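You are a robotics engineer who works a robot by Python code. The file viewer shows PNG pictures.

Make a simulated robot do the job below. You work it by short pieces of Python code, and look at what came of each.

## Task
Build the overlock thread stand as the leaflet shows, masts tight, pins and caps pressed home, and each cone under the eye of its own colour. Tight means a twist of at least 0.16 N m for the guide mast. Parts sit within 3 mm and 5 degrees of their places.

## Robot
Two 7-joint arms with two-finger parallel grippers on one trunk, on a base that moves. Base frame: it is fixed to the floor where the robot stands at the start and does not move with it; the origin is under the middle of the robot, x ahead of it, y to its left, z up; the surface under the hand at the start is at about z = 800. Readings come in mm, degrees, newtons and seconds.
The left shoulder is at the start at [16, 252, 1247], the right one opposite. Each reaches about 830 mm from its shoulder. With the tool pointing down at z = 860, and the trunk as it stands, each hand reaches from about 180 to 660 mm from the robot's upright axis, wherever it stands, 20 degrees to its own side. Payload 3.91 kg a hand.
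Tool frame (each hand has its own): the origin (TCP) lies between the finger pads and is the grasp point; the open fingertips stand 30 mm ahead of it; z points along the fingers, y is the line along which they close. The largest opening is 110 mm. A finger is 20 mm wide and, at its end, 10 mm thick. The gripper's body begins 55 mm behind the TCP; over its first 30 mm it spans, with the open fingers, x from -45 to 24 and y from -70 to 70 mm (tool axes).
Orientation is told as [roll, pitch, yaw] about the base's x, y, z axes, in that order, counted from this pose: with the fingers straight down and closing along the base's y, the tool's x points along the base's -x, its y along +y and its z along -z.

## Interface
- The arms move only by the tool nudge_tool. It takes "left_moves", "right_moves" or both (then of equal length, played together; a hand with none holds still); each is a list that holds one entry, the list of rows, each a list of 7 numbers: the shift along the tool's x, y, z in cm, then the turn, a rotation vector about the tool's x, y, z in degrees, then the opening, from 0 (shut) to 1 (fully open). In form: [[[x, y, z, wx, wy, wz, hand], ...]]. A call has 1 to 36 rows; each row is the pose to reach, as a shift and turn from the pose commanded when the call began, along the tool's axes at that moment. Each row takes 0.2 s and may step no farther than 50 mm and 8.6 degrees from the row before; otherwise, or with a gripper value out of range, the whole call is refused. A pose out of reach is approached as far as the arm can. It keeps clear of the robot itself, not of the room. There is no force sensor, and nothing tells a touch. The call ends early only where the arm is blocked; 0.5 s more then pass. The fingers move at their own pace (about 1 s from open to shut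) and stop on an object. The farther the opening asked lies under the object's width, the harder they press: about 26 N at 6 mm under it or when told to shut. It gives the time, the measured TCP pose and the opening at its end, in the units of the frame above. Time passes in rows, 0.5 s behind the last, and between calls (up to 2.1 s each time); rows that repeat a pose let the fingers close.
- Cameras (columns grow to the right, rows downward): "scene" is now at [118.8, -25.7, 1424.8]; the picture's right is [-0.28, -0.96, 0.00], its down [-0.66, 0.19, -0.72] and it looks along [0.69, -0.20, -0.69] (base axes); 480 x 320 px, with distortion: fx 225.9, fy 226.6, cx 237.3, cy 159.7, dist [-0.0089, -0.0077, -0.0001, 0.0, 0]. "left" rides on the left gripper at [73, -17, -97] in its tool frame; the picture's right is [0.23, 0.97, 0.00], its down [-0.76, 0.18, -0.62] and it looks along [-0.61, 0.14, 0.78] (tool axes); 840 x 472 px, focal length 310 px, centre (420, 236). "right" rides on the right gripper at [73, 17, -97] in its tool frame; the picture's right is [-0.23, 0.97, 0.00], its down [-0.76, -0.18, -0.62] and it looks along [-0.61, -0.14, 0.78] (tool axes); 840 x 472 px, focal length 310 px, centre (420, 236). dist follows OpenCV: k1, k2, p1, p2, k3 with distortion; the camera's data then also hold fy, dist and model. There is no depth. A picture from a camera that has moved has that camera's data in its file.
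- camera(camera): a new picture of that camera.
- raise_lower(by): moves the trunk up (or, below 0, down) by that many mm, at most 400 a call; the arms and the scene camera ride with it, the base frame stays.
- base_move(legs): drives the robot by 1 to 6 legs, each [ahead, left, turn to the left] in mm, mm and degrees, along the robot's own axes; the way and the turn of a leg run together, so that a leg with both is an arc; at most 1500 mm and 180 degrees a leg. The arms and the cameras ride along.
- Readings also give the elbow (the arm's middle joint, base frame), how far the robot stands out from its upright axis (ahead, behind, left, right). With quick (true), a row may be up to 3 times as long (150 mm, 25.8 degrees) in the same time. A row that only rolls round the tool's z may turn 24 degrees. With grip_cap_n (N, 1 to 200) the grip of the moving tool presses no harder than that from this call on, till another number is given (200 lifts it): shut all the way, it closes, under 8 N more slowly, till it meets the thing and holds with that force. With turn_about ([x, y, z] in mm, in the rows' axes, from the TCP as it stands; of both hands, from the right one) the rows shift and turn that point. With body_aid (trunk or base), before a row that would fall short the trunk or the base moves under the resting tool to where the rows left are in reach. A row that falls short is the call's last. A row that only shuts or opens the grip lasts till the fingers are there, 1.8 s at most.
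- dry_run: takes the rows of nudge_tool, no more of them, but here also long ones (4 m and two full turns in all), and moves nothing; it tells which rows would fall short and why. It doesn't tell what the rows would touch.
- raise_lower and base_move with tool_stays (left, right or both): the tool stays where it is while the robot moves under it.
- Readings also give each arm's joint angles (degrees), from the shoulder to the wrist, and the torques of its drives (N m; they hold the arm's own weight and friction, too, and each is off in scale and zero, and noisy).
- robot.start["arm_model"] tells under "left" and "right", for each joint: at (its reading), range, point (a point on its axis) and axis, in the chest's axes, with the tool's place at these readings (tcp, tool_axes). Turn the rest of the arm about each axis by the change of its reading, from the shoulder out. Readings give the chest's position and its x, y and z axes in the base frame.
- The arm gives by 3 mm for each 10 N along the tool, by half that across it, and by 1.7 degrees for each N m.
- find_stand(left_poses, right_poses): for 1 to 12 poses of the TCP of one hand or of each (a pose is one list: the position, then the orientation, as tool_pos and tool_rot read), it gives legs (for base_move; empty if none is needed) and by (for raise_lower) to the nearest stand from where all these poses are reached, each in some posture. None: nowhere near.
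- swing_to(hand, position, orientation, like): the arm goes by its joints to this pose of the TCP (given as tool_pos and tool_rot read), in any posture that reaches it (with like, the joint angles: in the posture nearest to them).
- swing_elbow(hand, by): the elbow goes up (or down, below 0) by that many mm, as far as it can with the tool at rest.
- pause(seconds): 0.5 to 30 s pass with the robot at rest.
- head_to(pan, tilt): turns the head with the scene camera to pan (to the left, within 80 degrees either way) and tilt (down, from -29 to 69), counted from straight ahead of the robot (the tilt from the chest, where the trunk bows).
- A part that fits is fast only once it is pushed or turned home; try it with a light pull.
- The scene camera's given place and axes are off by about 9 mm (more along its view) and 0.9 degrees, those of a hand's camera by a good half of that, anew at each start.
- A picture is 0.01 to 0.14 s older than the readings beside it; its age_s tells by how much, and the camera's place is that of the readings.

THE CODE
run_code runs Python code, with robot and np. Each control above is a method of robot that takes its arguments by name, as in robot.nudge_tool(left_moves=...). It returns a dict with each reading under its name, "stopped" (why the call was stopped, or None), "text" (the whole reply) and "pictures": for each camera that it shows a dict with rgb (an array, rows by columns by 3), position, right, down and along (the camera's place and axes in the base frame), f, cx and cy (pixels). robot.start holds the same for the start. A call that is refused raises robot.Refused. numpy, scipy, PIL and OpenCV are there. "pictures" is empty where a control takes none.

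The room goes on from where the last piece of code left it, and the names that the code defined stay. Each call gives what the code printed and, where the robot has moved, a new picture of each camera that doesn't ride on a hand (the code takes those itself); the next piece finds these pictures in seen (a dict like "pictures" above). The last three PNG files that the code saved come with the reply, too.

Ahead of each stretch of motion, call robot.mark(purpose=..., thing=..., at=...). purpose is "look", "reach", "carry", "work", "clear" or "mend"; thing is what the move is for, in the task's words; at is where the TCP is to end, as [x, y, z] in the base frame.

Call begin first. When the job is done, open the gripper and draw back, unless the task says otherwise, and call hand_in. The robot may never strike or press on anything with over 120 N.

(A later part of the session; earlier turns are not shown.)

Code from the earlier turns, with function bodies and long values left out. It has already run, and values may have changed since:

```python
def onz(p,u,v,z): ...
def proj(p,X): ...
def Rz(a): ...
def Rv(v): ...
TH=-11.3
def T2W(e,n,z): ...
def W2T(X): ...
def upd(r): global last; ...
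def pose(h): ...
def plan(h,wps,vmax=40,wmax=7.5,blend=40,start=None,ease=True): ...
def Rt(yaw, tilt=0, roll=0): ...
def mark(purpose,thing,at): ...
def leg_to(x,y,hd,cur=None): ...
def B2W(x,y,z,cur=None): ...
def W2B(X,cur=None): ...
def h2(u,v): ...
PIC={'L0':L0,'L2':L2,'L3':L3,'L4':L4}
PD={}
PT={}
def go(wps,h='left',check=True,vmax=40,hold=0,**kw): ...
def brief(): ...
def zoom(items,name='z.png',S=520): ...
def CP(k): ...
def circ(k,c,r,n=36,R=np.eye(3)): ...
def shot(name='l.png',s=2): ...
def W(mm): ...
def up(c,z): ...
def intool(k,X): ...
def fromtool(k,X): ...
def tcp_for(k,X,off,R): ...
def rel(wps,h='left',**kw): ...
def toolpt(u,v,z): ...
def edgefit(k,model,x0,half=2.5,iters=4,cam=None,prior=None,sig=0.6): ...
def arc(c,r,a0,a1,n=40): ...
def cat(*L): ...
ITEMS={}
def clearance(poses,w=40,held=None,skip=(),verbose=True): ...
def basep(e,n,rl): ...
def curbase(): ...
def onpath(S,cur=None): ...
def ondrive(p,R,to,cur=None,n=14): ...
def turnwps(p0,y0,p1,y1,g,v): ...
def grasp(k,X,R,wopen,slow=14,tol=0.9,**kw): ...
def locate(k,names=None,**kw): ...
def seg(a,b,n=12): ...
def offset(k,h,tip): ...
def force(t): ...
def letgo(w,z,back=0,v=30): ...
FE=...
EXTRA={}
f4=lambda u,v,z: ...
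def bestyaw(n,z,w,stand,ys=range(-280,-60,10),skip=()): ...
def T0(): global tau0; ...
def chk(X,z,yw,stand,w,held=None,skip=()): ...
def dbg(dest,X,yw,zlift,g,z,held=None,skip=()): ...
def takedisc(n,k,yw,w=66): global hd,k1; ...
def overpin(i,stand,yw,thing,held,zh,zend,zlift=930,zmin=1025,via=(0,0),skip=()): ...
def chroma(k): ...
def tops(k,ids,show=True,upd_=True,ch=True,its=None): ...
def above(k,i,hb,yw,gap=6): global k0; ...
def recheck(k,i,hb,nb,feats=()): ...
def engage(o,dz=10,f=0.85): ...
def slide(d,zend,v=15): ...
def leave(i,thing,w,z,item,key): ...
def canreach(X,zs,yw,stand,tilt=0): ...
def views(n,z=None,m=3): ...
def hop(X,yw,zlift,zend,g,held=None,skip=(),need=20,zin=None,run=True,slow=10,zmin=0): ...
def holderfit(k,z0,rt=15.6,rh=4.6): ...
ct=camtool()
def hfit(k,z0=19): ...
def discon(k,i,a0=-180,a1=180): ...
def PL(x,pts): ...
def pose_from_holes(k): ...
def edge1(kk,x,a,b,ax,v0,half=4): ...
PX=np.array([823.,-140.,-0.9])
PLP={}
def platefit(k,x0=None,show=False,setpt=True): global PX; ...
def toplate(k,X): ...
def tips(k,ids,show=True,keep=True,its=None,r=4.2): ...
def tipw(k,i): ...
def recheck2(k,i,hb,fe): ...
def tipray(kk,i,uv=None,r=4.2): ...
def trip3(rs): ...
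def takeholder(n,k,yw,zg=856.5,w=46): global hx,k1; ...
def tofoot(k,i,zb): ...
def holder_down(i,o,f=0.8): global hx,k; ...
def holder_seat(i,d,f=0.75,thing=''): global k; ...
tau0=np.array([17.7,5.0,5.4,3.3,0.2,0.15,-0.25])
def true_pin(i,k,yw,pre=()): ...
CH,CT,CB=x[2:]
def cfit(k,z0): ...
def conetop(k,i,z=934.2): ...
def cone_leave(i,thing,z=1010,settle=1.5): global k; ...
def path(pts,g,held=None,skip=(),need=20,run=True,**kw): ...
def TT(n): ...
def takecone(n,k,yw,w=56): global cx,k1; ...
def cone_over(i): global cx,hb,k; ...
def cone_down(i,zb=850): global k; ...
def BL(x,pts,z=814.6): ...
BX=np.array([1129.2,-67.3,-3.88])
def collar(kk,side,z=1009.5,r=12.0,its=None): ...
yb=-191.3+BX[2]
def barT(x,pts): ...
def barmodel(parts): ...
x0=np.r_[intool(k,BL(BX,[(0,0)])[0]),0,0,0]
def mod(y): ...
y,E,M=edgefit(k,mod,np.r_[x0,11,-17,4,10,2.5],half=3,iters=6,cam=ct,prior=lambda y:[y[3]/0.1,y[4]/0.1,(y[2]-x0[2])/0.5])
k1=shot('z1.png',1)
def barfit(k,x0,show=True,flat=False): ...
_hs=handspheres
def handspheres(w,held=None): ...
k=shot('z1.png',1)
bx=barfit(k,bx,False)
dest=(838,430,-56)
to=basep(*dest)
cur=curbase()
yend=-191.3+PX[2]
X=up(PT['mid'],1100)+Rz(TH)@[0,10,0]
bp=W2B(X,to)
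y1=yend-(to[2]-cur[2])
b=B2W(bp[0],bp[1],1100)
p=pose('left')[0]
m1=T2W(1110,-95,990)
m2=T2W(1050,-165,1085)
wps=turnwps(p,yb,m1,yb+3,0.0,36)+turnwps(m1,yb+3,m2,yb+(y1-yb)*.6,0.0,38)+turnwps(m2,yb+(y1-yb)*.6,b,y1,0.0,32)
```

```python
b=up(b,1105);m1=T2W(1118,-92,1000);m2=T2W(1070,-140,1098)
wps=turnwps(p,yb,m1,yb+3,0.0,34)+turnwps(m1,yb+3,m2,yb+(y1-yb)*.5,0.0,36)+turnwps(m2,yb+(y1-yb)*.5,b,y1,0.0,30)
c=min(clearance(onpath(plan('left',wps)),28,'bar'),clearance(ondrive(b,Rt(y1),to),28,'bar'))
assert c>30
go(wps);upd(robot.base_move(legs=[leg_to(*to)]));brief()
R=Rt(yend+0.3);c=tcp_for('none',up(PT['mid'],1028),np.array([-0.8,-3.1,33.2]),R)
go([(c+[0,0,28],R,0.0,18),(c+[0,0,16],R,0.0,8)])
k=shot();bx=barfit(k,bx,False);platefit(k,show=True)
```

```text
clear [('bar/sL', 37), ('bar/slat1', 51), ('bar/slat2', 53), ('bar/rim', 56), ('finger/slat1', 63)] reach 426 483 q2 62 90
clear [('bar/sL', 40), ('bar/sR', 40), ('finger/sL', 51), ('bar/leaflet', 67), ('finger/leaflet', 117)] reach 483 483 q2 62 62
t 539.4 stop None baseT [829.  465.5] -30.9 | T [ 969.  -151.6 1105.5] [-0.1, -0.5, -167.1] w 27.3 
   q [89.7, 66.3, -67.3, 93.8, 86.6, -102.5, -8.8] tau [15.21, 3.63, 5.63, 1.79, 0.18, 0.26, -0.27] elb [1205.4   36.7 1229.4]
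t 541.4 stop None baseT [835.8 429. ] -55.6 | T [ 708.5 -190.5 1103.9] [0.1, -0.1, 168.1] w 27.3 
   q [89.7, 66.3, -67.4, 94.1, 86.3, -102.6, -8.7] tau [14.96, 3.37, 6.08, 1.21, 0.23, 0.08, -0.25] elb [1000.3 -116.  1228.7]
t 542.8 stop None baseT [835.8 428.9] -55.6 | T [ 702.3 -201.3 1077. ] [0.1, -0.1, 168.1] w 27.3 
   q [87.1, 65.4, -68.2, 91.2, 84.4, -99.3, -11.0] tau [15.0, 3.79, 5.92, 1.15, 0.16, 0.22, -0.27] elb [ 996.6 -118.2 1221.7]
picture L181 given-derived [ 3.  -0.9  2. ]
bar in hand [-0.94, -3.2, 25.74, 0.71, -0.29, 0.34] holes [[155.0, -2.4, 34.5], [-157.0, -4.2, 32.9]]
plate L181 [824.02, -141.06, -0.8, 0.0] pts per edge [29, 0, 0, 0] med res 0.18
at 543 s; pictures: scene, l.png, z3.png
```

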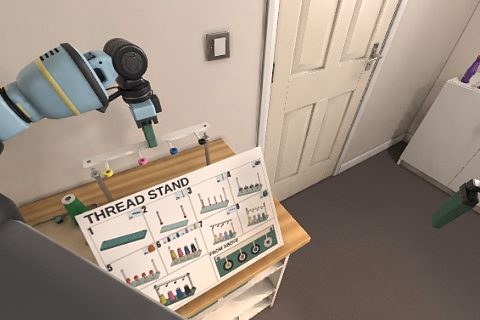

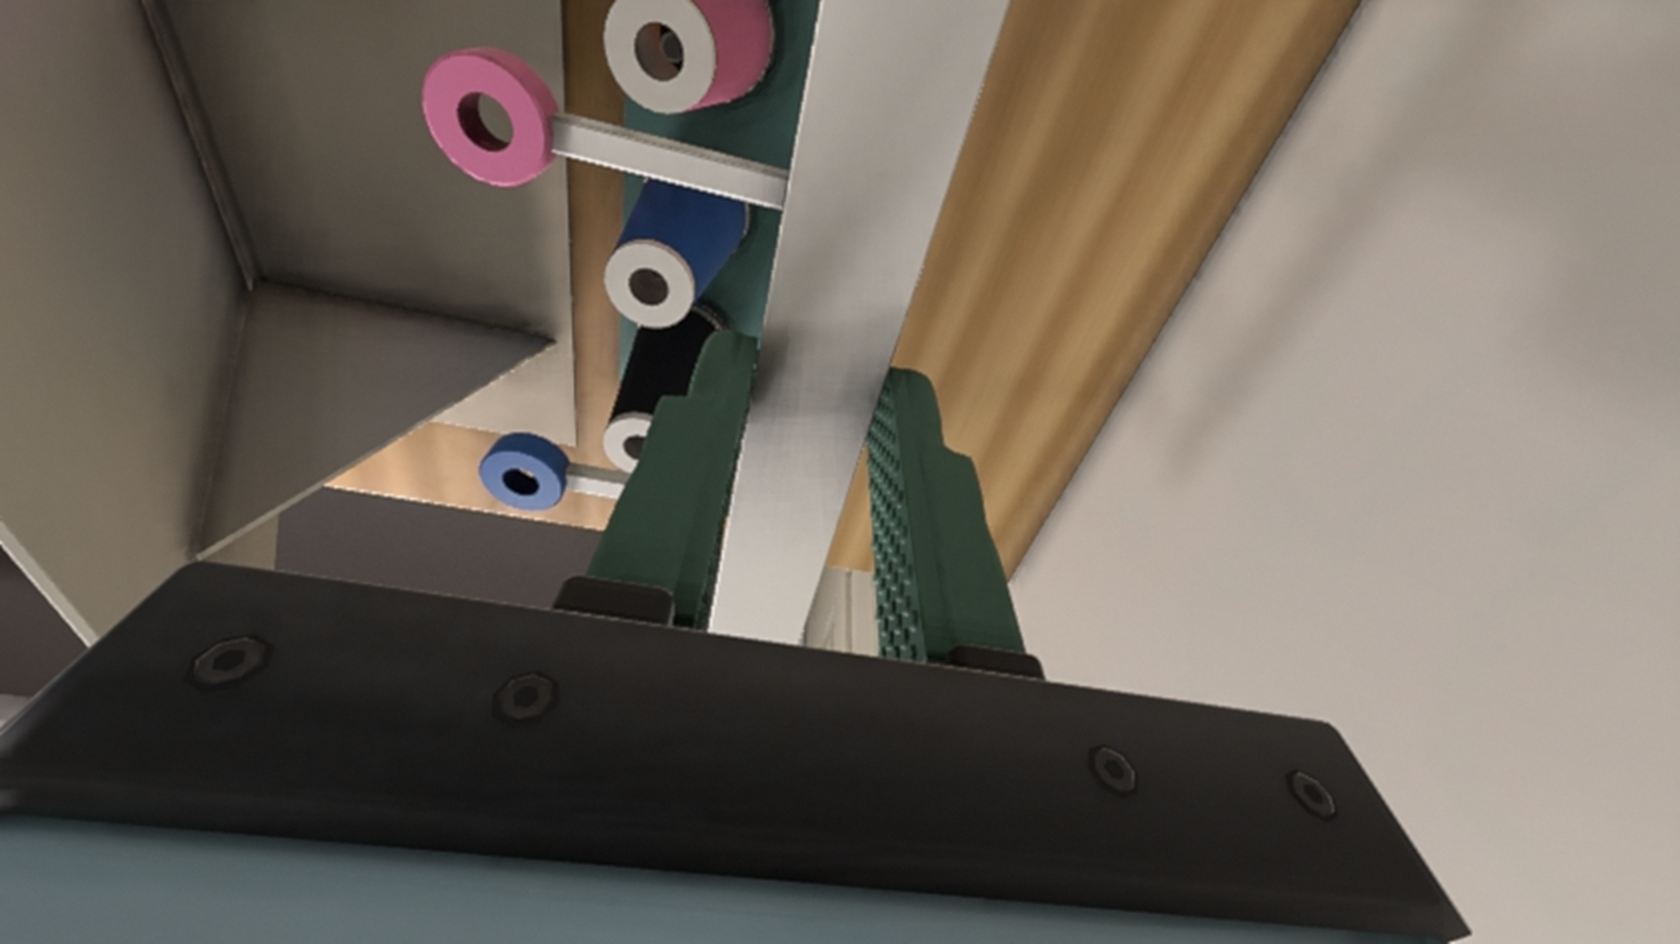

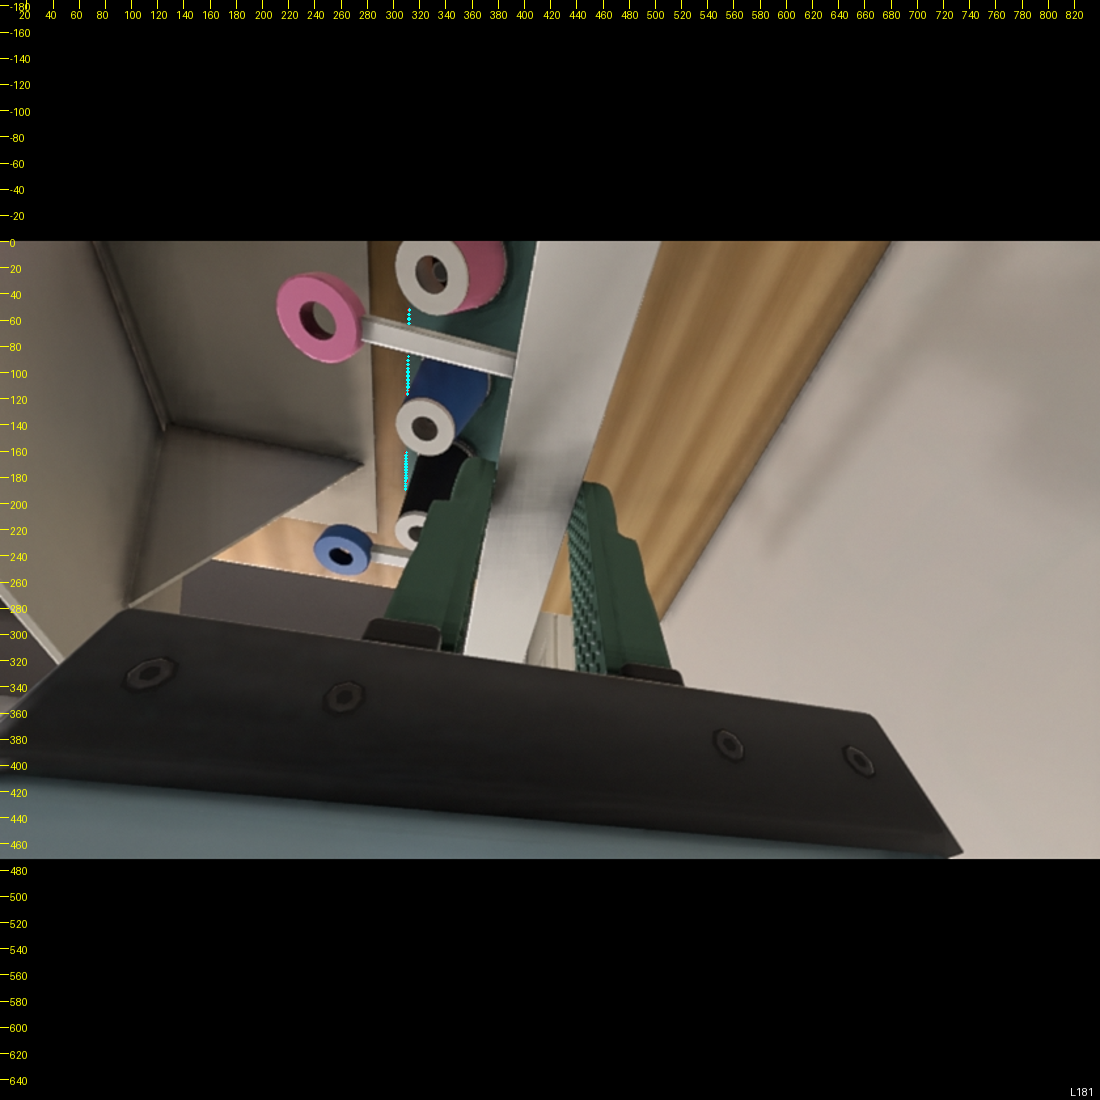

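```python
CZ=932.9
def coneray(kk,i):
    X=PL(PLP[kk],[[-80*(i-1),0,CZ]])[0]
    y,E,M=edgefit(kk,lambda y:arc([y[0],y[1],CZ],y[2],0,350,36),[X[0],X[1],CH],half=3,iters=5)
    o=toplate(kk,CP(kk)['position']);q=toplate(kk,np.r_[y[:2],CZ]);s=(q-o)[:2]/(o[2]-q[2]);print(kk,i,np.round(q[:2]-[-80*(i-1),0],1),round(y[2],2),np.round(s,2));return q[:2]-[-80*(i-1),0],s
c2=trip3([coneray(kk,2) for kk in('L171','L177')]);c3=trip3([coneray(kk,3) for kk in('L165','L168','L171','L177')]);c4=trip3([coneray(kk,4) for kk in('L159','L162','L165','L168','L171')])
def standfit(k,show=True):
    PD.pop(k,None)
    def mod(y):
        parts=[arc((-80+c2[0],c2[1],CZ+c2[2]),CH,0,350,30),arc((-160+c3[0],c3[1],CZ+c3[2]),CH,0,350,30),arc((-80+c2[0],c2[1],CZ+c2[2]),CT,60,240,16),arc((-160+c3[0],c3[1],CZ+c3[2]),CT,70,250,20),arc((-240+c4[0],c4[1],CZ+c4[2]),CT,70,150,8)]
        P,Tn=cat(*parts);fe=FE[k];P=np.vstack([P,fe]);Tn=np.vstack([Tn,np.tile([1.,0,0],(len(fe),1))])
        return PL(y,P)+[0,0,y[3]],Tn@Rz(y[2]+TH).T
    c=CP(k);im=PIC[k]['rgb'].astype(float);fe=[]
    for a in np.arange(-290,50,2.):
        u,v=proj(c,PL(PX,[[a,40,819.6]])[0])
        if not(5<v<270): continue
        i_=im[int(v)-2:int(v)+3,int(u)+3:int(u)+5].reshape(-1,3);o_=im[int(v)-2:int(v)+3,int(u)-4:int(u)-2].reshape(-1,3)
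        if np.all(i_[:,1]>i_[:,0]*1.08) and np.all(i_[:,2]<i_[:,1]*1.15) and np.all(o_[:,0]>o_[:,2]*1.2): fe.append([a,40,819.6])
    FE[k]=np.array(fe)
    y,E,M=edgefit(k,mod,np.r_[PX,0],half=3,iters=6);print('stand',np.round(y,2).tolist(),len(fe))
    PD[k]=np.array([0,0,-y[3],0,0,0.]);PLP[k]=y[:3].copy()
    if show: zoom([(k,330,125,125,[E,M])],'z3.png',S=900)
    return y
FE={}
def barerr(k,bx):
    pg=PL(PLP[k],[[36,-62,1027.8],[-276,-62,1027.8]]);h=barT(bx,[(156,0,-8),(-156,0,-8)])
    o=np.array([offset(k,intool(k,pg[i]),h[i]) for i in(0,1)]);print('left',o[0],'right',o[1]);return o.mean(0),np.degrees((o[0][1]-o[1][1])/312)
y=standfit(k);print(barerr(k,bx))
```

```text
L171 2 [0.  0.3] 7.72 [-0.2  0.4]
L177 2 [-0.4  0.5] 7.52 [-0.8  0.1]
  => offset [0.  0.3] dz 0.4 res [-0.1  0.1  0.1 -0.1]
L165 3 [0.3 0.2] 7.73 [-0.1  0.4]
L168 3 [0.3 0.3] 7.6 [-0.6  0.3]
L171 3 [0.6 0.1] 7.64 [-0.6  0.4]
L177 3 [0.3 0.2] 7.28 [-1.3  0.1]
  => offset [0.4 0.2] dz 0.0 res [ 0.1  0.   0.  -0.1 -0.2  0.1  0.1 -0. ]
L159 4 [-1.1  0.7] 7.71 [-0.1  0.4]
L162 4 [-1.4  0.8] 7.6 [-0.6  0.4]
L165 4 [-1.4  0.9] 7.6 [-0.6  0.4]
L168 4 [-1.3  0.9] 7.46 [-1.   0.4]
L171 4 [-1.1  0.8] 7.49 [-1.1  0.4]
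  => offset [-1.2  0.8] dz 0.0 res [-0.1  0.1  0.1 -0.   0.1 -0.  -0.  -0.1 -0.1  0. ]
stand [823.27, -140.21, -0.62, -1.09] 32
left [  1.4  -2.  -15.5] right [  1.3  -3.7 -17.6]
(array([  1.3,  -2.9, -16.5]), np.float64(0.31595597748627086))
at 543 s; pictures: z3.png
```

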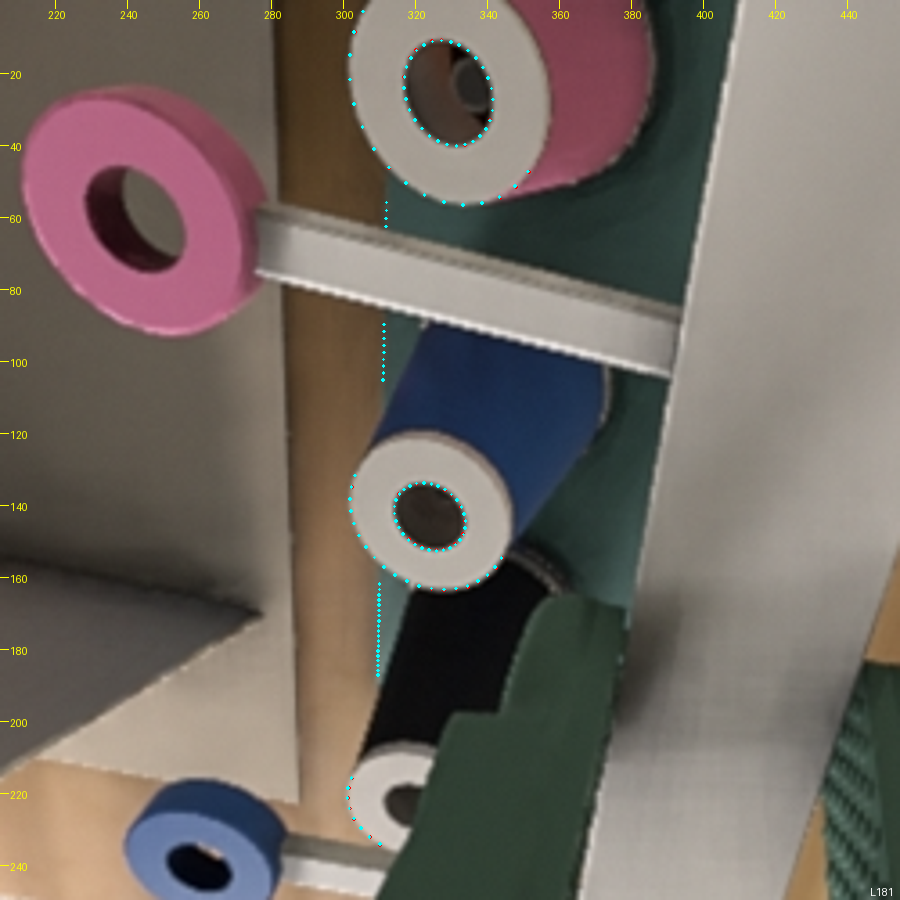

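```python
rel([((1.1,-2.5,-5),0.0,4,0.25),((1.1,-2.5,-11),0.0,4,0.25)])
k=shot('z1.png',1);bx=barfit(k,bx,False);y=standfit(k);o,th=barerr(k,bx);print(o,th)
```

```text
t 544.3 stop None baseT [835.8 428.9] -55.6 | T [ 703.4 -205.5 1065.9] [0.1, 0.0, 168.5] w 27.3 
   q [86.0, 65.3, -68.5, 90.5, 83.9, -98.0, -11.1] tau [15.22, 4.32, 6.16, 2.05, 0.12, 0.22, -0.26] elb [ 997.  -116.6 1219.2]
picture L182 given-derived [0.9 0.8 0.8]
bar in hand [-0.97, -3.21, 25.75, 0.69, -0.26, 0.35] holes [[155.0, -2.4, 34.5], [-157.0, -4.3, 33.0]]
stand [824.54, -141.42, -0.68, -1.28] 24
left [ 1.4 -0.1 -4.9] right [ 1.4  0.6 -6.3]
[ 1.4  0.2 -5.6] -0.13141468912627163
at 544 s; pictures: scene, z1.png, z3.png
```

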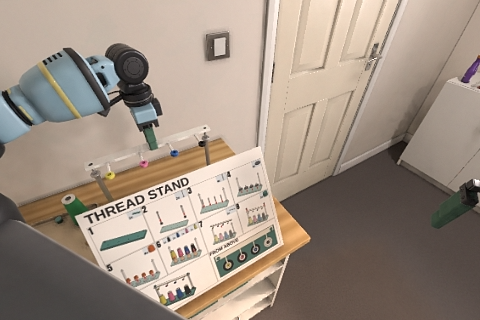

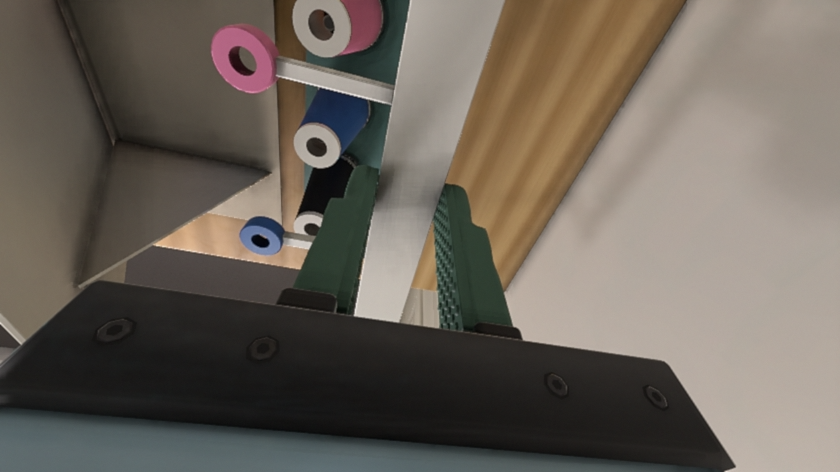

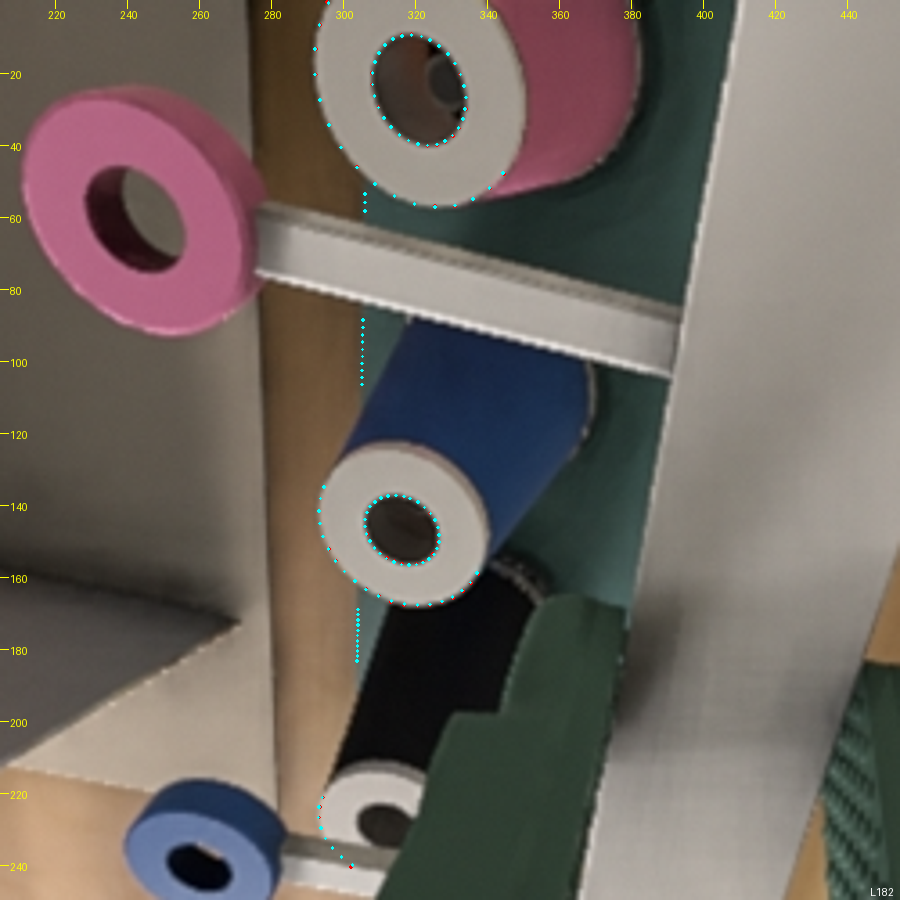

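```python
T0()
rel([((1.15,0.1,-2.5),0.0,2),((1.15,0.1,-10),0.0,2.5)]);print(force(tau0))
k=shot('z1.png',1);b2=barfit(k,bx,False);y=standfit(k,False);o,th=barerr(k,b2)
```

```text
t 545.8 stop None baseT [835.8 428.9] -55.6 | T [ 704.  -203.1 1056.5] [0.1, -0.1, 168.5] w 27.3 
   q [84.8, 65.7, -68.7, 90.9, 83.5, -96.7, -11.1] tau [14.98, 4.74, 5.82, 1.58, 0.21, 0.21, -0.24] elb [ 997.9 -117.3 1212. ]
[ 0.4 -0.1 -0.6]
picture L183 given-derived [ 2.  -0.5  0.2]
bar in hand [-0.96, -3.22, 25.74, 0.7, -0.25, 0.35] holes [[155.0, -2.4, 34.4], [-157.0, -4.3, 33.1]]
stand [823.49, -139.44, -0.65, -0.93] 21
left [-0.2 -0.5  5.1] right [-0.2 -0.   3.2]
at 546 s; pictures: scene, z1.png
```

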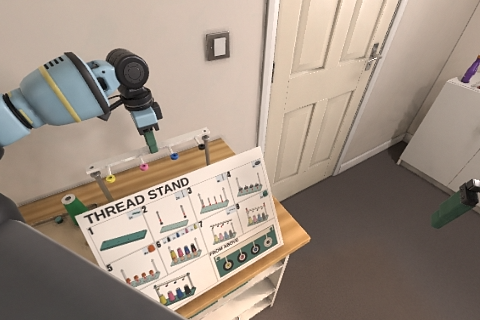

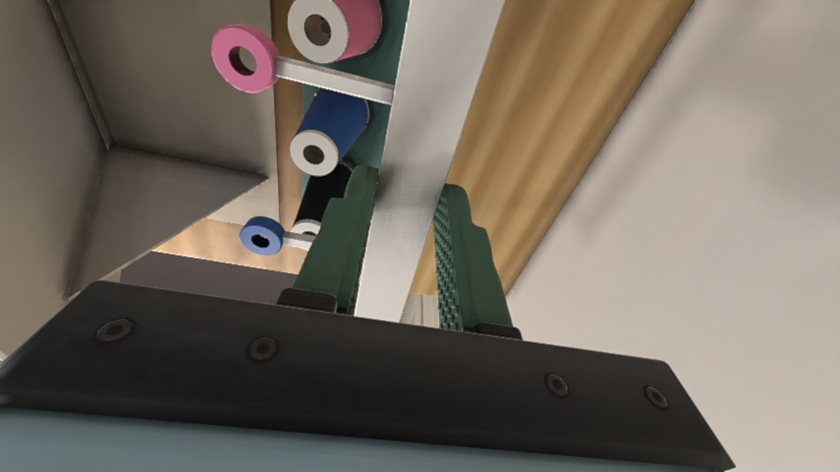

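```python
rel([((0,-0.1,-9),0.0,4.5),((0,-0.1,-14.8),0.0,3)]);print(force(tau0))
k=shot('z1.png',1);b2=barfit(k,bx,False);y=standfit(k,False);o,th=barerr(k,b2)
```

```text
t 547.2 stop None baseT [835.8 428.9] -55.6 | T [ 703.3 -203.6 1043.8] [0.1, -0.1, 168.4] w 27.3 
   q [83.4, 65.6, -69.0, 90.7, 82.9, -95.0, -11.3] tau [15.45, 4.22, 5.79, 1.55, 0.01, 0.07, -0.18] elb [ 998.1 -115.2 1207.8]
[ 0.4 -0.4 -0.1]
picture L184 given-derived [ 1.9 -1.   0.4]
bar in hand [-0.97, -3.23, 25.74, 0.7, -0.25, 0.36] holes [[155.0, -2.3, 34.4], [-157.0, -4.3, 33.1]]
stand [822.95, -139.96, -0.7, 0.12] 22
left [-0.1 -0.2 18.8] right [-0.1 -0.  16.9]
at 547 s; pictures: scene, z1.png
```

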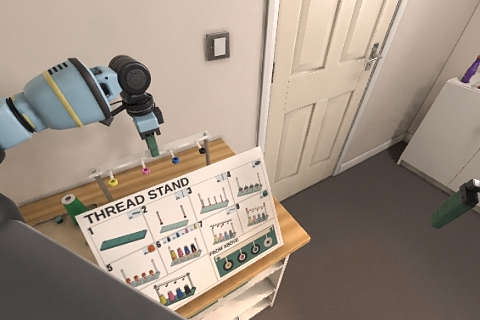

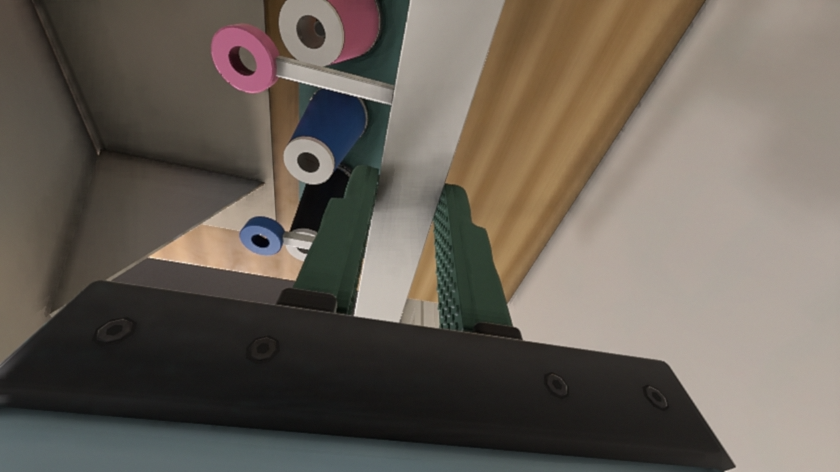

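```python
rel([((0,0,-2.5),0.0,1.5)]);print(force(tau0))
k=shot('z1.png',1);b2=barfit(k,bx,False)
mark('clear','guide bar',up(PT['mid'],1110));letgo(38,1110)
k=shot();y=standfit(k,False)
```

```text
t 548.3 stop None baseT [835.8 429. ] -55.6 | T [ 704.9 -204.7 1041.4] [0.0, 0.1, 168.3] w 27.3 
   q [83.2, 65.4, -69.0, 90.1, 82.8, -95.1, -11.8] tau [12.56, 5.27, 3.88, 0.87, -0.2, 0.25, -0.1] elb [ 999.1 -117.1 1209.6]
[ 0.8 -2.2 -6.4]
picture L185 given-derived [0.9 0.5 2.7]
bar in hand [-1.0, -3.25, 25.7, 0.69, -0.16, 0.39] holes [[155.0, -2.3, 34.1], [-157.0, -4.4, 33.2]]
t 550.0 stop None baseT [835.9 428.9] -55.6 | T [ 703.9 -205.4 1109.6] [0.0, 0.1, 168.3] w 38.3 
   q [89.3, 64.4, -65.5, 89.4, 84.8, -104.3, -11.6] tau [15.64, 3.6, 5.29, 1.72, 0.21, 0.07, -0.29] elb [ 992.  -118.7 1227.4]
picture L186 given-derived [ 0.7 -0.3 -0.4]
stand [824.23, -140.29, -0.64, 0.2] 29
at 550 s; pictures: scene, z1.png, l.png
```

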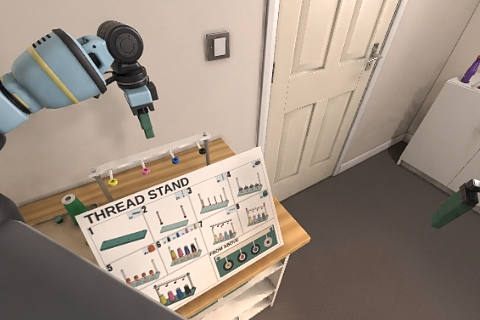

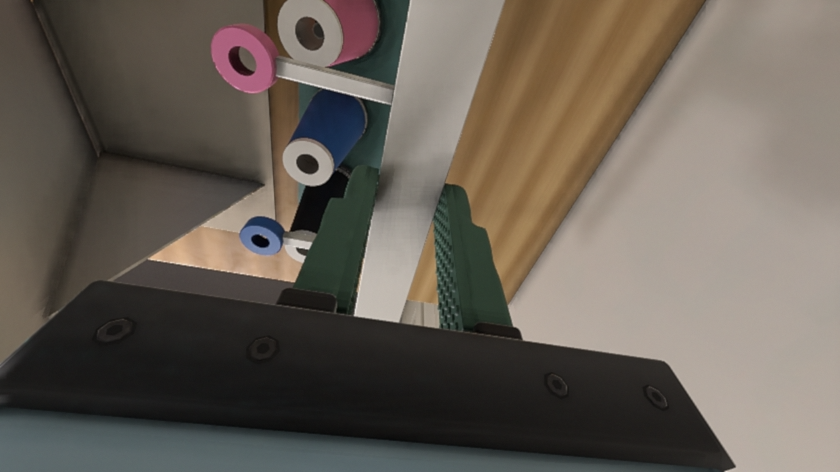

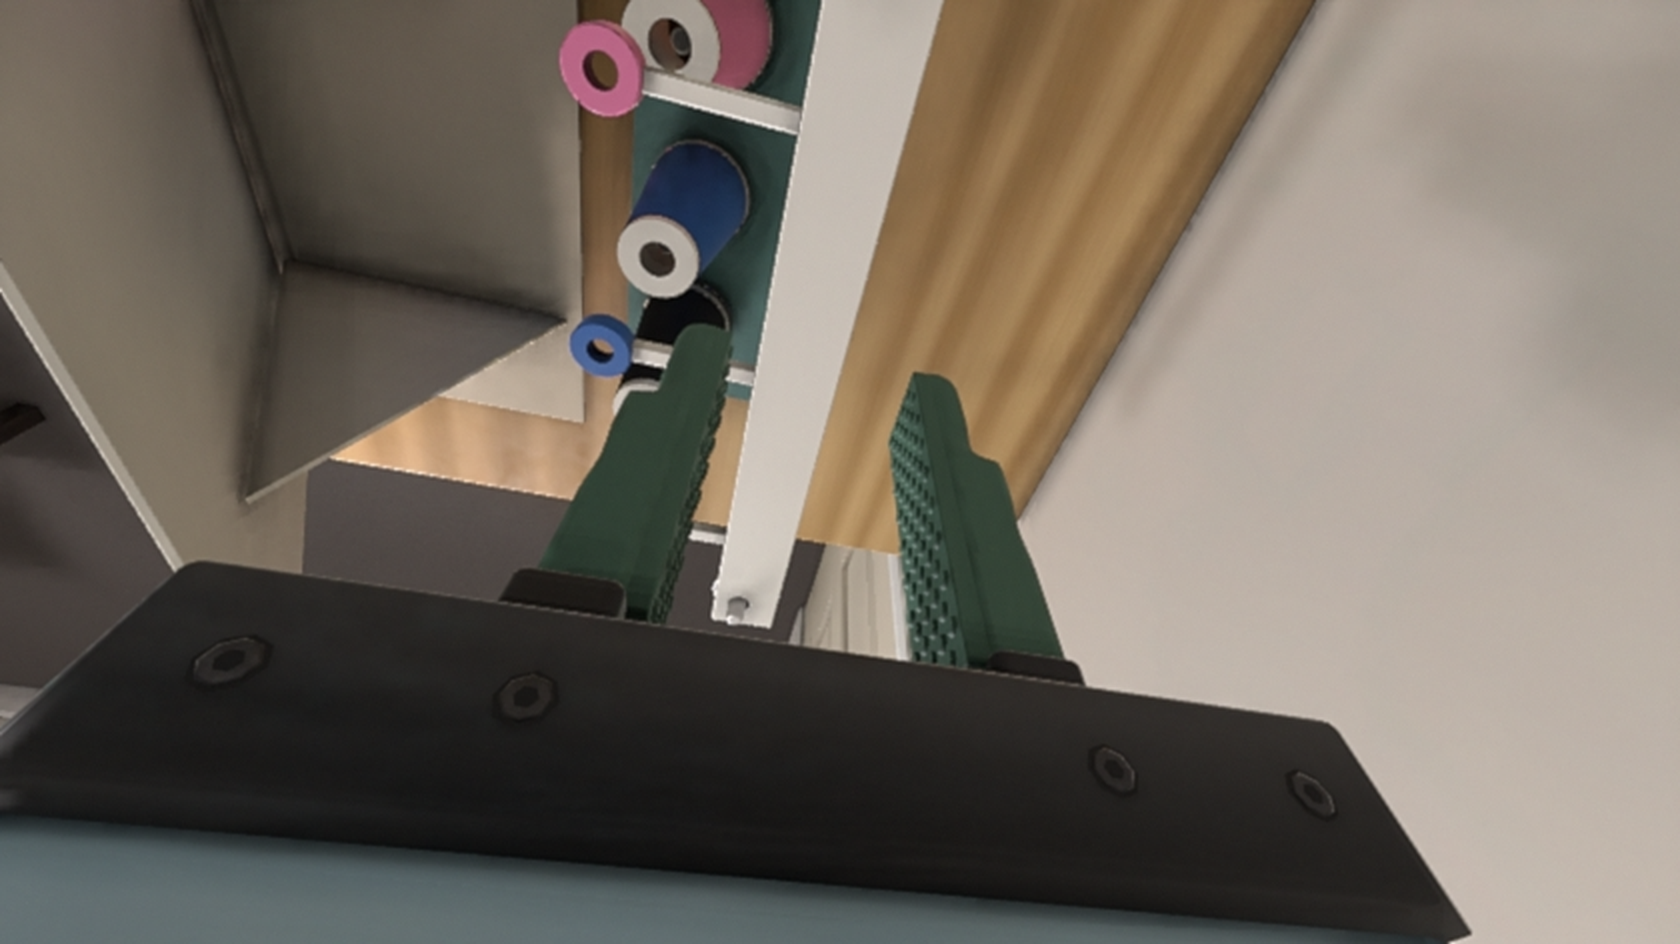

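```python
EXTRA['topbar']=np.array([W2T(X) for X in PL(PLP[k],[[x,y,1014] for x in np.linspace(-290,50,70) for y in(-79,-65,-51)]+[[x,y,1014] for x in(0,-80,-160,-240) for y in np.linspace(-45,10,10)])])
its=[]
for n,ks in(('cap1',('L91','L90','L167')),('cap2',('L104','L105','L112'))):
    for kk in ks:
        X=up(PT[n],821);d=np.linalg.norm(X-CP(kk)['position']);its.append((kk,*proj(CP(kk),X-[0,0,6]),int(310*26/d*1.3),[circ(kk,X,9),circ(kk,up(X,807),9)]))
zoom(its,'z3.png',S=450)
for z in(840,843): bestyaw('cap1',z,26,(836,429,-55.6),ys=range(-250,-130,8))
```

```text
cap1 [(-1, -250), (-1, -242), (-1, -234), (-1, -226), (-1, -218), (0, -210), (0, -202), (0, -194), (0, -186), (-2, -178), (-2, -170), (-1, -162), (-3, -154), (-5, -146), (-6, -138)]
cap1 [(0, -250), (2, -242), (2, -234), (2, -226), (2, -218), (2, -210), (3, -202), (3, -194), (1, -186), (-1, -178), (-1, -170), (2, -162), (-2, -154), (-5, -146), (-5, -138)]
at 550 s; pictures: z3.png
```

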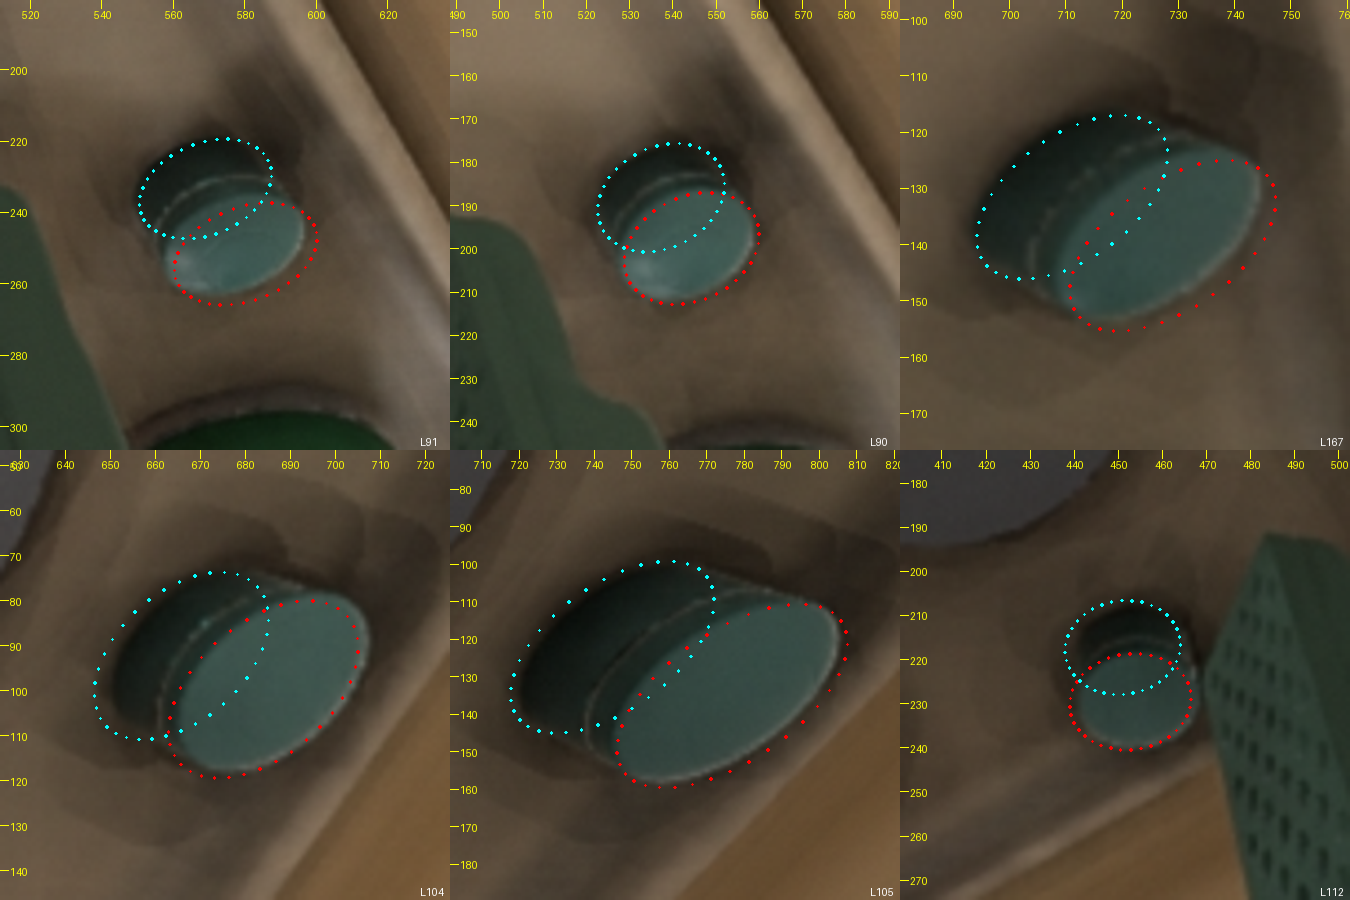

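```python
rim=EXTRA['rim'];its=[]
for kk,n in(('L91','cap1'),('L119','cap1'),('L167','cap1'),('L112','cap2'),('L104','cap2'),('L105','cap2')):
    c=W2T(PT[n]);q=rim[np.linalg.norm(rim[:,:2]-c[:2],axis=1)<90];d=np.linalg.norm(PT[n]-CP(kk)['position'])
    its.append((kk,*proj(CP(kk),up(PT[n],812)),int(310*60/d*1.2),[np.array([proj(CP(kk),T2W(*x)) for x in q]),circ(kk,up(PT[n],807),9),circ(kk,up(PT[n],807),20,72)]))
zoom(its,'z3.png',S=520)
for n in('cap1','cap2'):
    c=W2T(PT[n]);d=np.linalg.norm(rim[:,:2]-c[:2],axis=1);print(n,c,rim[d.argmin()],d.min())
```

```text
cap1 [1028.5 -291.9  821. ] [1027.5 -300.2  815. ] 8.33998975650224
cap2 [1349.3 -314.9  821. ] [1349.8 -330.2  815. ] 15.364429837712665
at 550 s; pictures: z3.png
```

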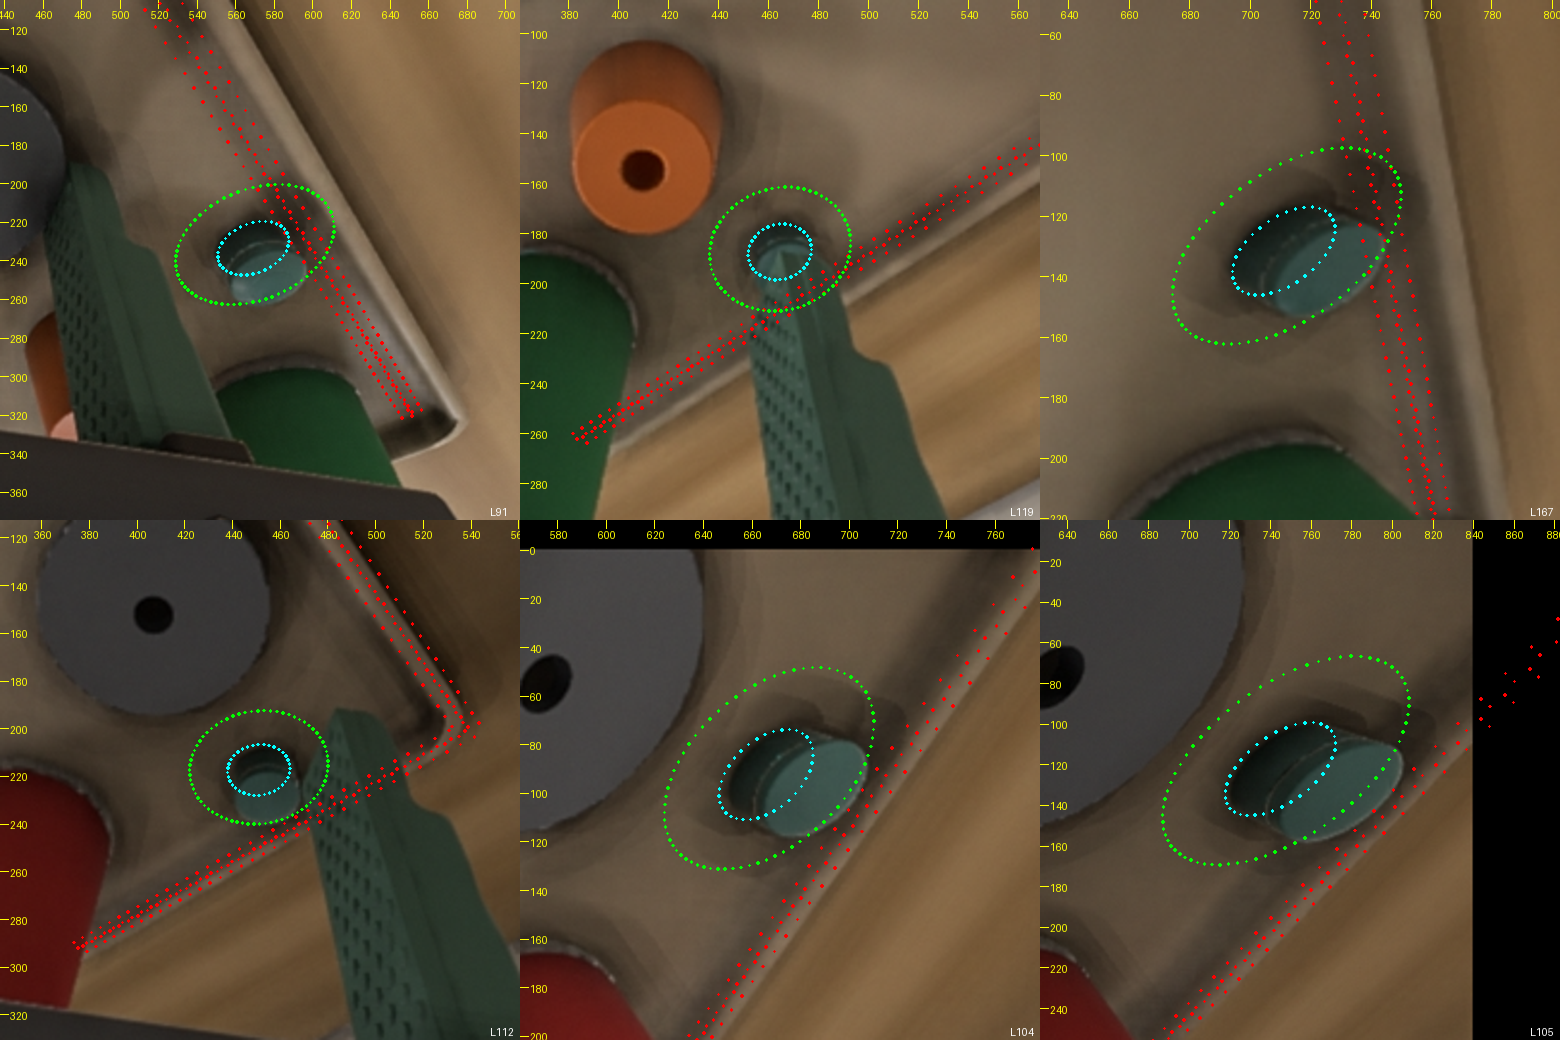

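```python
rows=[];its=[]
for kk,uv in (('L91',((575,135),(655,285))),('L119',((432,241),(560,172))),('L167',((760,70),(778,200))),('L90',((545,100),(620,250))),('L97',((470,60),(660,300))),('L112',((385,293),(460,252))),('L104',((655,180),(750,48)))):
    A,B=[W2T(onz(CP(kk),u,v,815)) for u,v in uv]
    y,E,M=edgefit(kk,lambda y:seg(T2W(A[0],y[0],815),T2W(B[0],y[1],815),30),[A[1],B[1]],half=5,iters=5)
    o=W2T(CP(kk)['position'])
    for e_,n_ in((A[0],y[0]),(B[0],y[1])): s=((n_-o[1])+0.06*(e_-o[0]))/(o[2]-815);rows.append((e_,n_,s))
    print(kk,np.round([A[0],y[0],B[0],y[1],s],2));its.append((kk,*np.mean(uv,0),130,[E,M]))
r=np.array(rows);x=np.linalg.lstsq(np.c_[np.ones(len(r)),r[:,0]-1028,r[:,2]],r[:,1],rcond=None)[0];print(x,np.round(np.c_[np.ones(len(r)),r[:,0]-1028,r[:,2]]@x-r[:,1],1))
zoom(its[:6],'z3.png',S=420)
def capray(kk,n,z=819.5,seed=None):
    X=up(PT[n],z) if seed is None else onz(CP(kk),*seed,z)
    y,E,M=edgefit(kk,lambda y:arc([y[0],y[1],z],y[2],0,350,36),[X[0],X[1],8.7],half=2.5,iters=5)
    o=W2T(CP(kk)['position']);q=W2T(np.r_[y[:2],z]);s=(q-o)[:2]/(o[2]-z);print(kk,n,np.round(q[:2],1),round(y[2],2),np.round(s,2));return q[:2],s
cp1=trip3([capray(kk,'cap1') for kk in('L90','L97','L166','L178')]);cp2=trip3([capray(kk,'cap2') for kk in('L104','L112')])
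```

```text
L91 [1078.5 -318.3  970.2 -310.8   -0.1]
L119 [ 982.7 -311.  1083.  -318.1   -0.7]
L167 [1054.3 -316.6  951.  -309.4   -0.6]
L90 [1075.3 -318.6  950.2 -309.7   -0.1]
L97 [1201.7 -322.3  963.1 -306.3    0. ]
L112 [1266.1 -327.4 1337.9 -332.4   -0.8]
L104 [1304.2 -334.1 1372.1 -338.9   -0.9]
[-313.1   -0.1    2.5] [ 1.7  1.  -1.  -0.1  0.3 -0.5  2.4  1.2 -1.6 -2.7 -2.4 -1.9  1.5  2. ]
L90 cap1 [1028.3 -291.6] 9.01 [-0.8  0.1]
L97 cap1 [1028.7 -291.6] 8.97 [-1.3  0.2]
L166 cap1 [1029.3 -292. ] 8.96 [-0.7 -0.3]
L178 cap1 [1030.4 -291.4] 9.2 [-1.  -1.4]
  => offset [1029.  -291.7] dz -0.1 res [ 0.8 -0.1  0.6 -0.1 -0.2  0.3 -1.2 -0.1]
L104 cap2 [1349.7 -316.8] 9.1 [-0.2 -0.8]
L112 cap2 [1349.7 -316.6] 9.07 [-0.4 -0.7]
  => offset [1349.9 -316.1] dz 0.8 res [ 0.   0.1 -0.  -0.1]
at 550 s; pictures: z3.png
```

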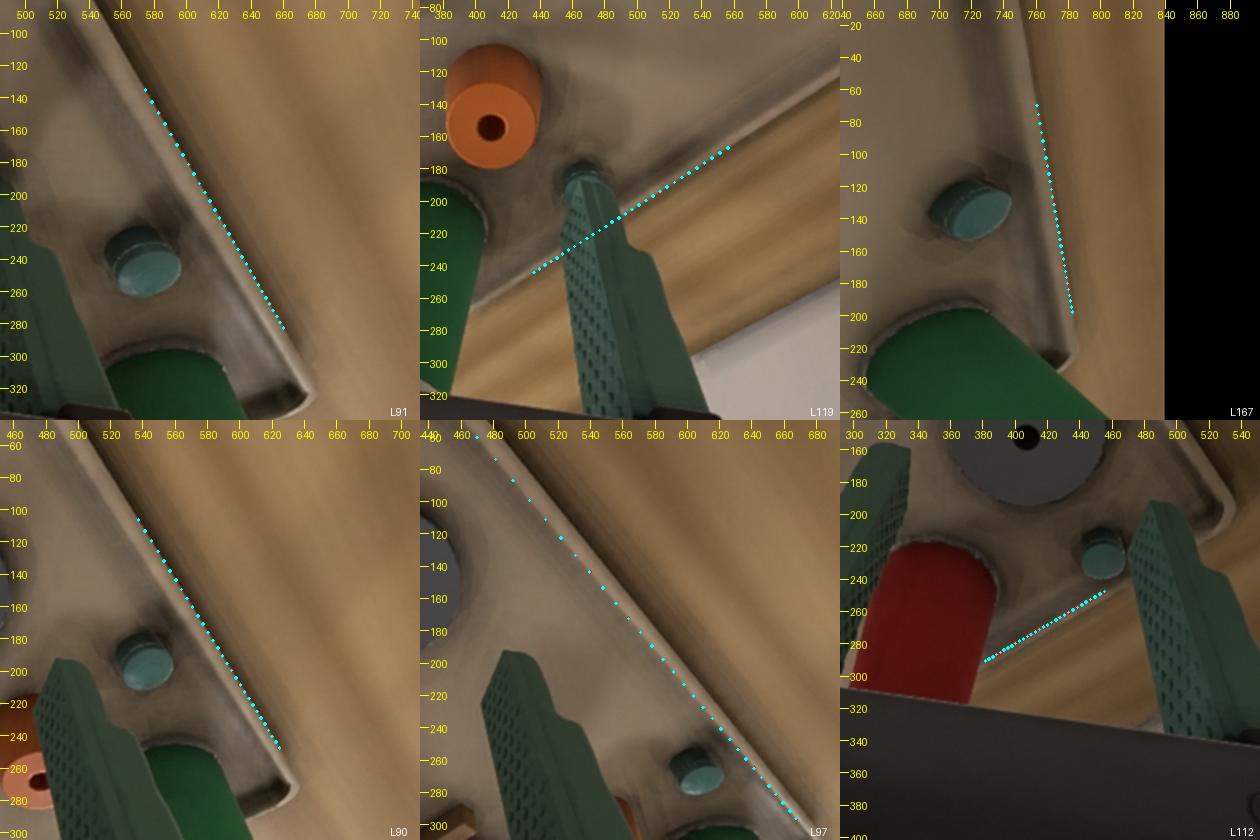

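```python
PT['cap1']=T2W(1028.8,-291.7,819.7);PT['cap2']=T2W(1349.8,-316.3,819.7)
ITEMS['cap1']=np.array([1028.8,-291.7,807,820,9,9]);ITEMS['cap2']=np.array([1349.8,-316.3,807,820,9,9])
rim=EXTRA['rim'];keep=rim[~(rim[:,1]<-285-0.0697*(rim[:,0]-1028))|(rim[:,0]>1390)]
EXTRA['rim']=np.vstack([keep,[[e,-314.7-0.0697*(e-1028)+d,z] for e in np.arange(925,1395,2.) for d,z in((0,815),(2,815),(4.5,815),(6.5,811),(9,807.5))]])
print('body corners',toolpt(*h2(190,562),-55),toolpt(*h2(1330,722),-55))
for yw in(-101,-91,-86,-81,-76,-71,-61):
    print(yw,end=' ');chk(PT['cap1'],841,yw,(836,429,-55.6),26,None,['cap1'])
canreach(PT['cap1'],[1080,1000,950,900,870,840],-81,(835.9,428.9,-55.6))
canreach(PT['sR'],[1110,1080,1050,1040],-120,(835.9,428.9,-55.6))
```

```text
body corners [ 19.1 -57.9 -55. ] [ 19.5  58.8 -55. ]
-101 clear [('body/green', -3), ('finger/rim', 8), ('finger/green', 18), ('cam/green', 34), ('neck/green', 39)] reach 509 552 q2 94 99
-91 clear [('body/green', 2), ('finger/rim', 5), ('finger/green', 19), ('cam/green', 24), ('neck/green', 39)] reach 509 552 q2 94 99
-86 clear [('finger/rim', 4), ('body/green', 6), ('cam/green', 20), ('finger/green', 20), ('neck/green', 39)] reach 509 552 q2 94 99
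-81 clear [('finger/rim', 3), ('body/green', 9), ('cam/green', 16), ('finger/green', 22), ('neck/green', 39)] reach 509 552 q2 94 99
-76 clear [('finger/rim', 2), ('cam/green', 12), ('body/green', 13), ('finger/green', 24), ('neck/green', 39)] reach 509 552 q2 94 99
-71 clear [('finger/rim', 1), ('cam/green', 9), ('body/green', 17), ('finger/green', 25), ('neck/green', 39)] reach 509 552 q2 94 99
-61 clear [('finger/rim', 1), ('cam/green', 7), ('body/green', 23), ('finger/green', 29), ('neck/green', 39)] reach 509 552 q2 94 99
(835.9, 428.9, -55.6) -81 every row is in reach
(835.9, 428.9, -55.6) -120 every row is in reach
at 550 s; pictures: scene
```

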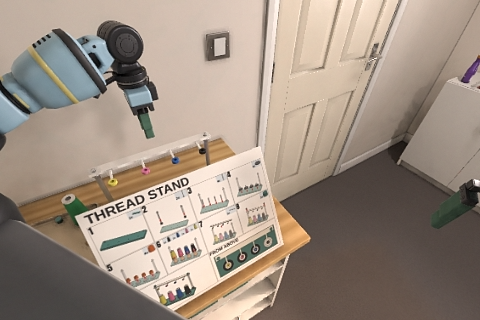

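```python
yc=-83;R=Rt(yc);cg=up(PT['cap1'],841)+2*R[:,0]
mark('reach','cap',cg);e_,n_=W2T(cg)[:2]
path([(860,-235,1100,-150,40),(985,-275,1050,-105,40),(e_,n_,975,yc,36),(e_,n_,900,yc,30),(e_,n_,872,yc,10)],W(28),skip=['cap1'],need=8)
k=shot();locate(k,['green'])
x,E,M=edgefit(k,lambda x:arc(x,9.0,0,350,36),intool(k,PT['cap1']),half=5,iters=6,cam=ct,prior=lambda y:[(y[2]-intool(k,PT['cap1'])[2])/0.3]);print(intool(k,PT['cap1']),x)
zoom([(k,408,175,60,[E,M])])
```

```text
clear [('body/green', 20), ('finger/green', 22), ('finger/rim', 32), ('finger/sL', 43), ('cam/green', 45)] reach 462 538 q2 63 98
t 554.9 stop None baseT [835.8 428.9] -55.6 | T [1026.6 -290.   870.2] [0.1, -0.1, -83.1] w 28.0 
   q [65.3, 93.5, -92.1, 77.0, 102.5, -53.4, 53.1] tau [4.95, 11.5, 4.23, -1.35, 0.17, 0.27, -0.25] elb [1147.1  -69.4 1238.9]
picture L187 given-derived [ 1.5 -0.4 -0. ]
pnp L187 ['green'] [0.5, -0.09, -0.32, 0.0, -0.01, 0.0] maxres 0.0
[-2.1  0.9 50.2] [-3.6  1.8 50.2]
at 555 s; pictures: scene, l.png, z.png
```

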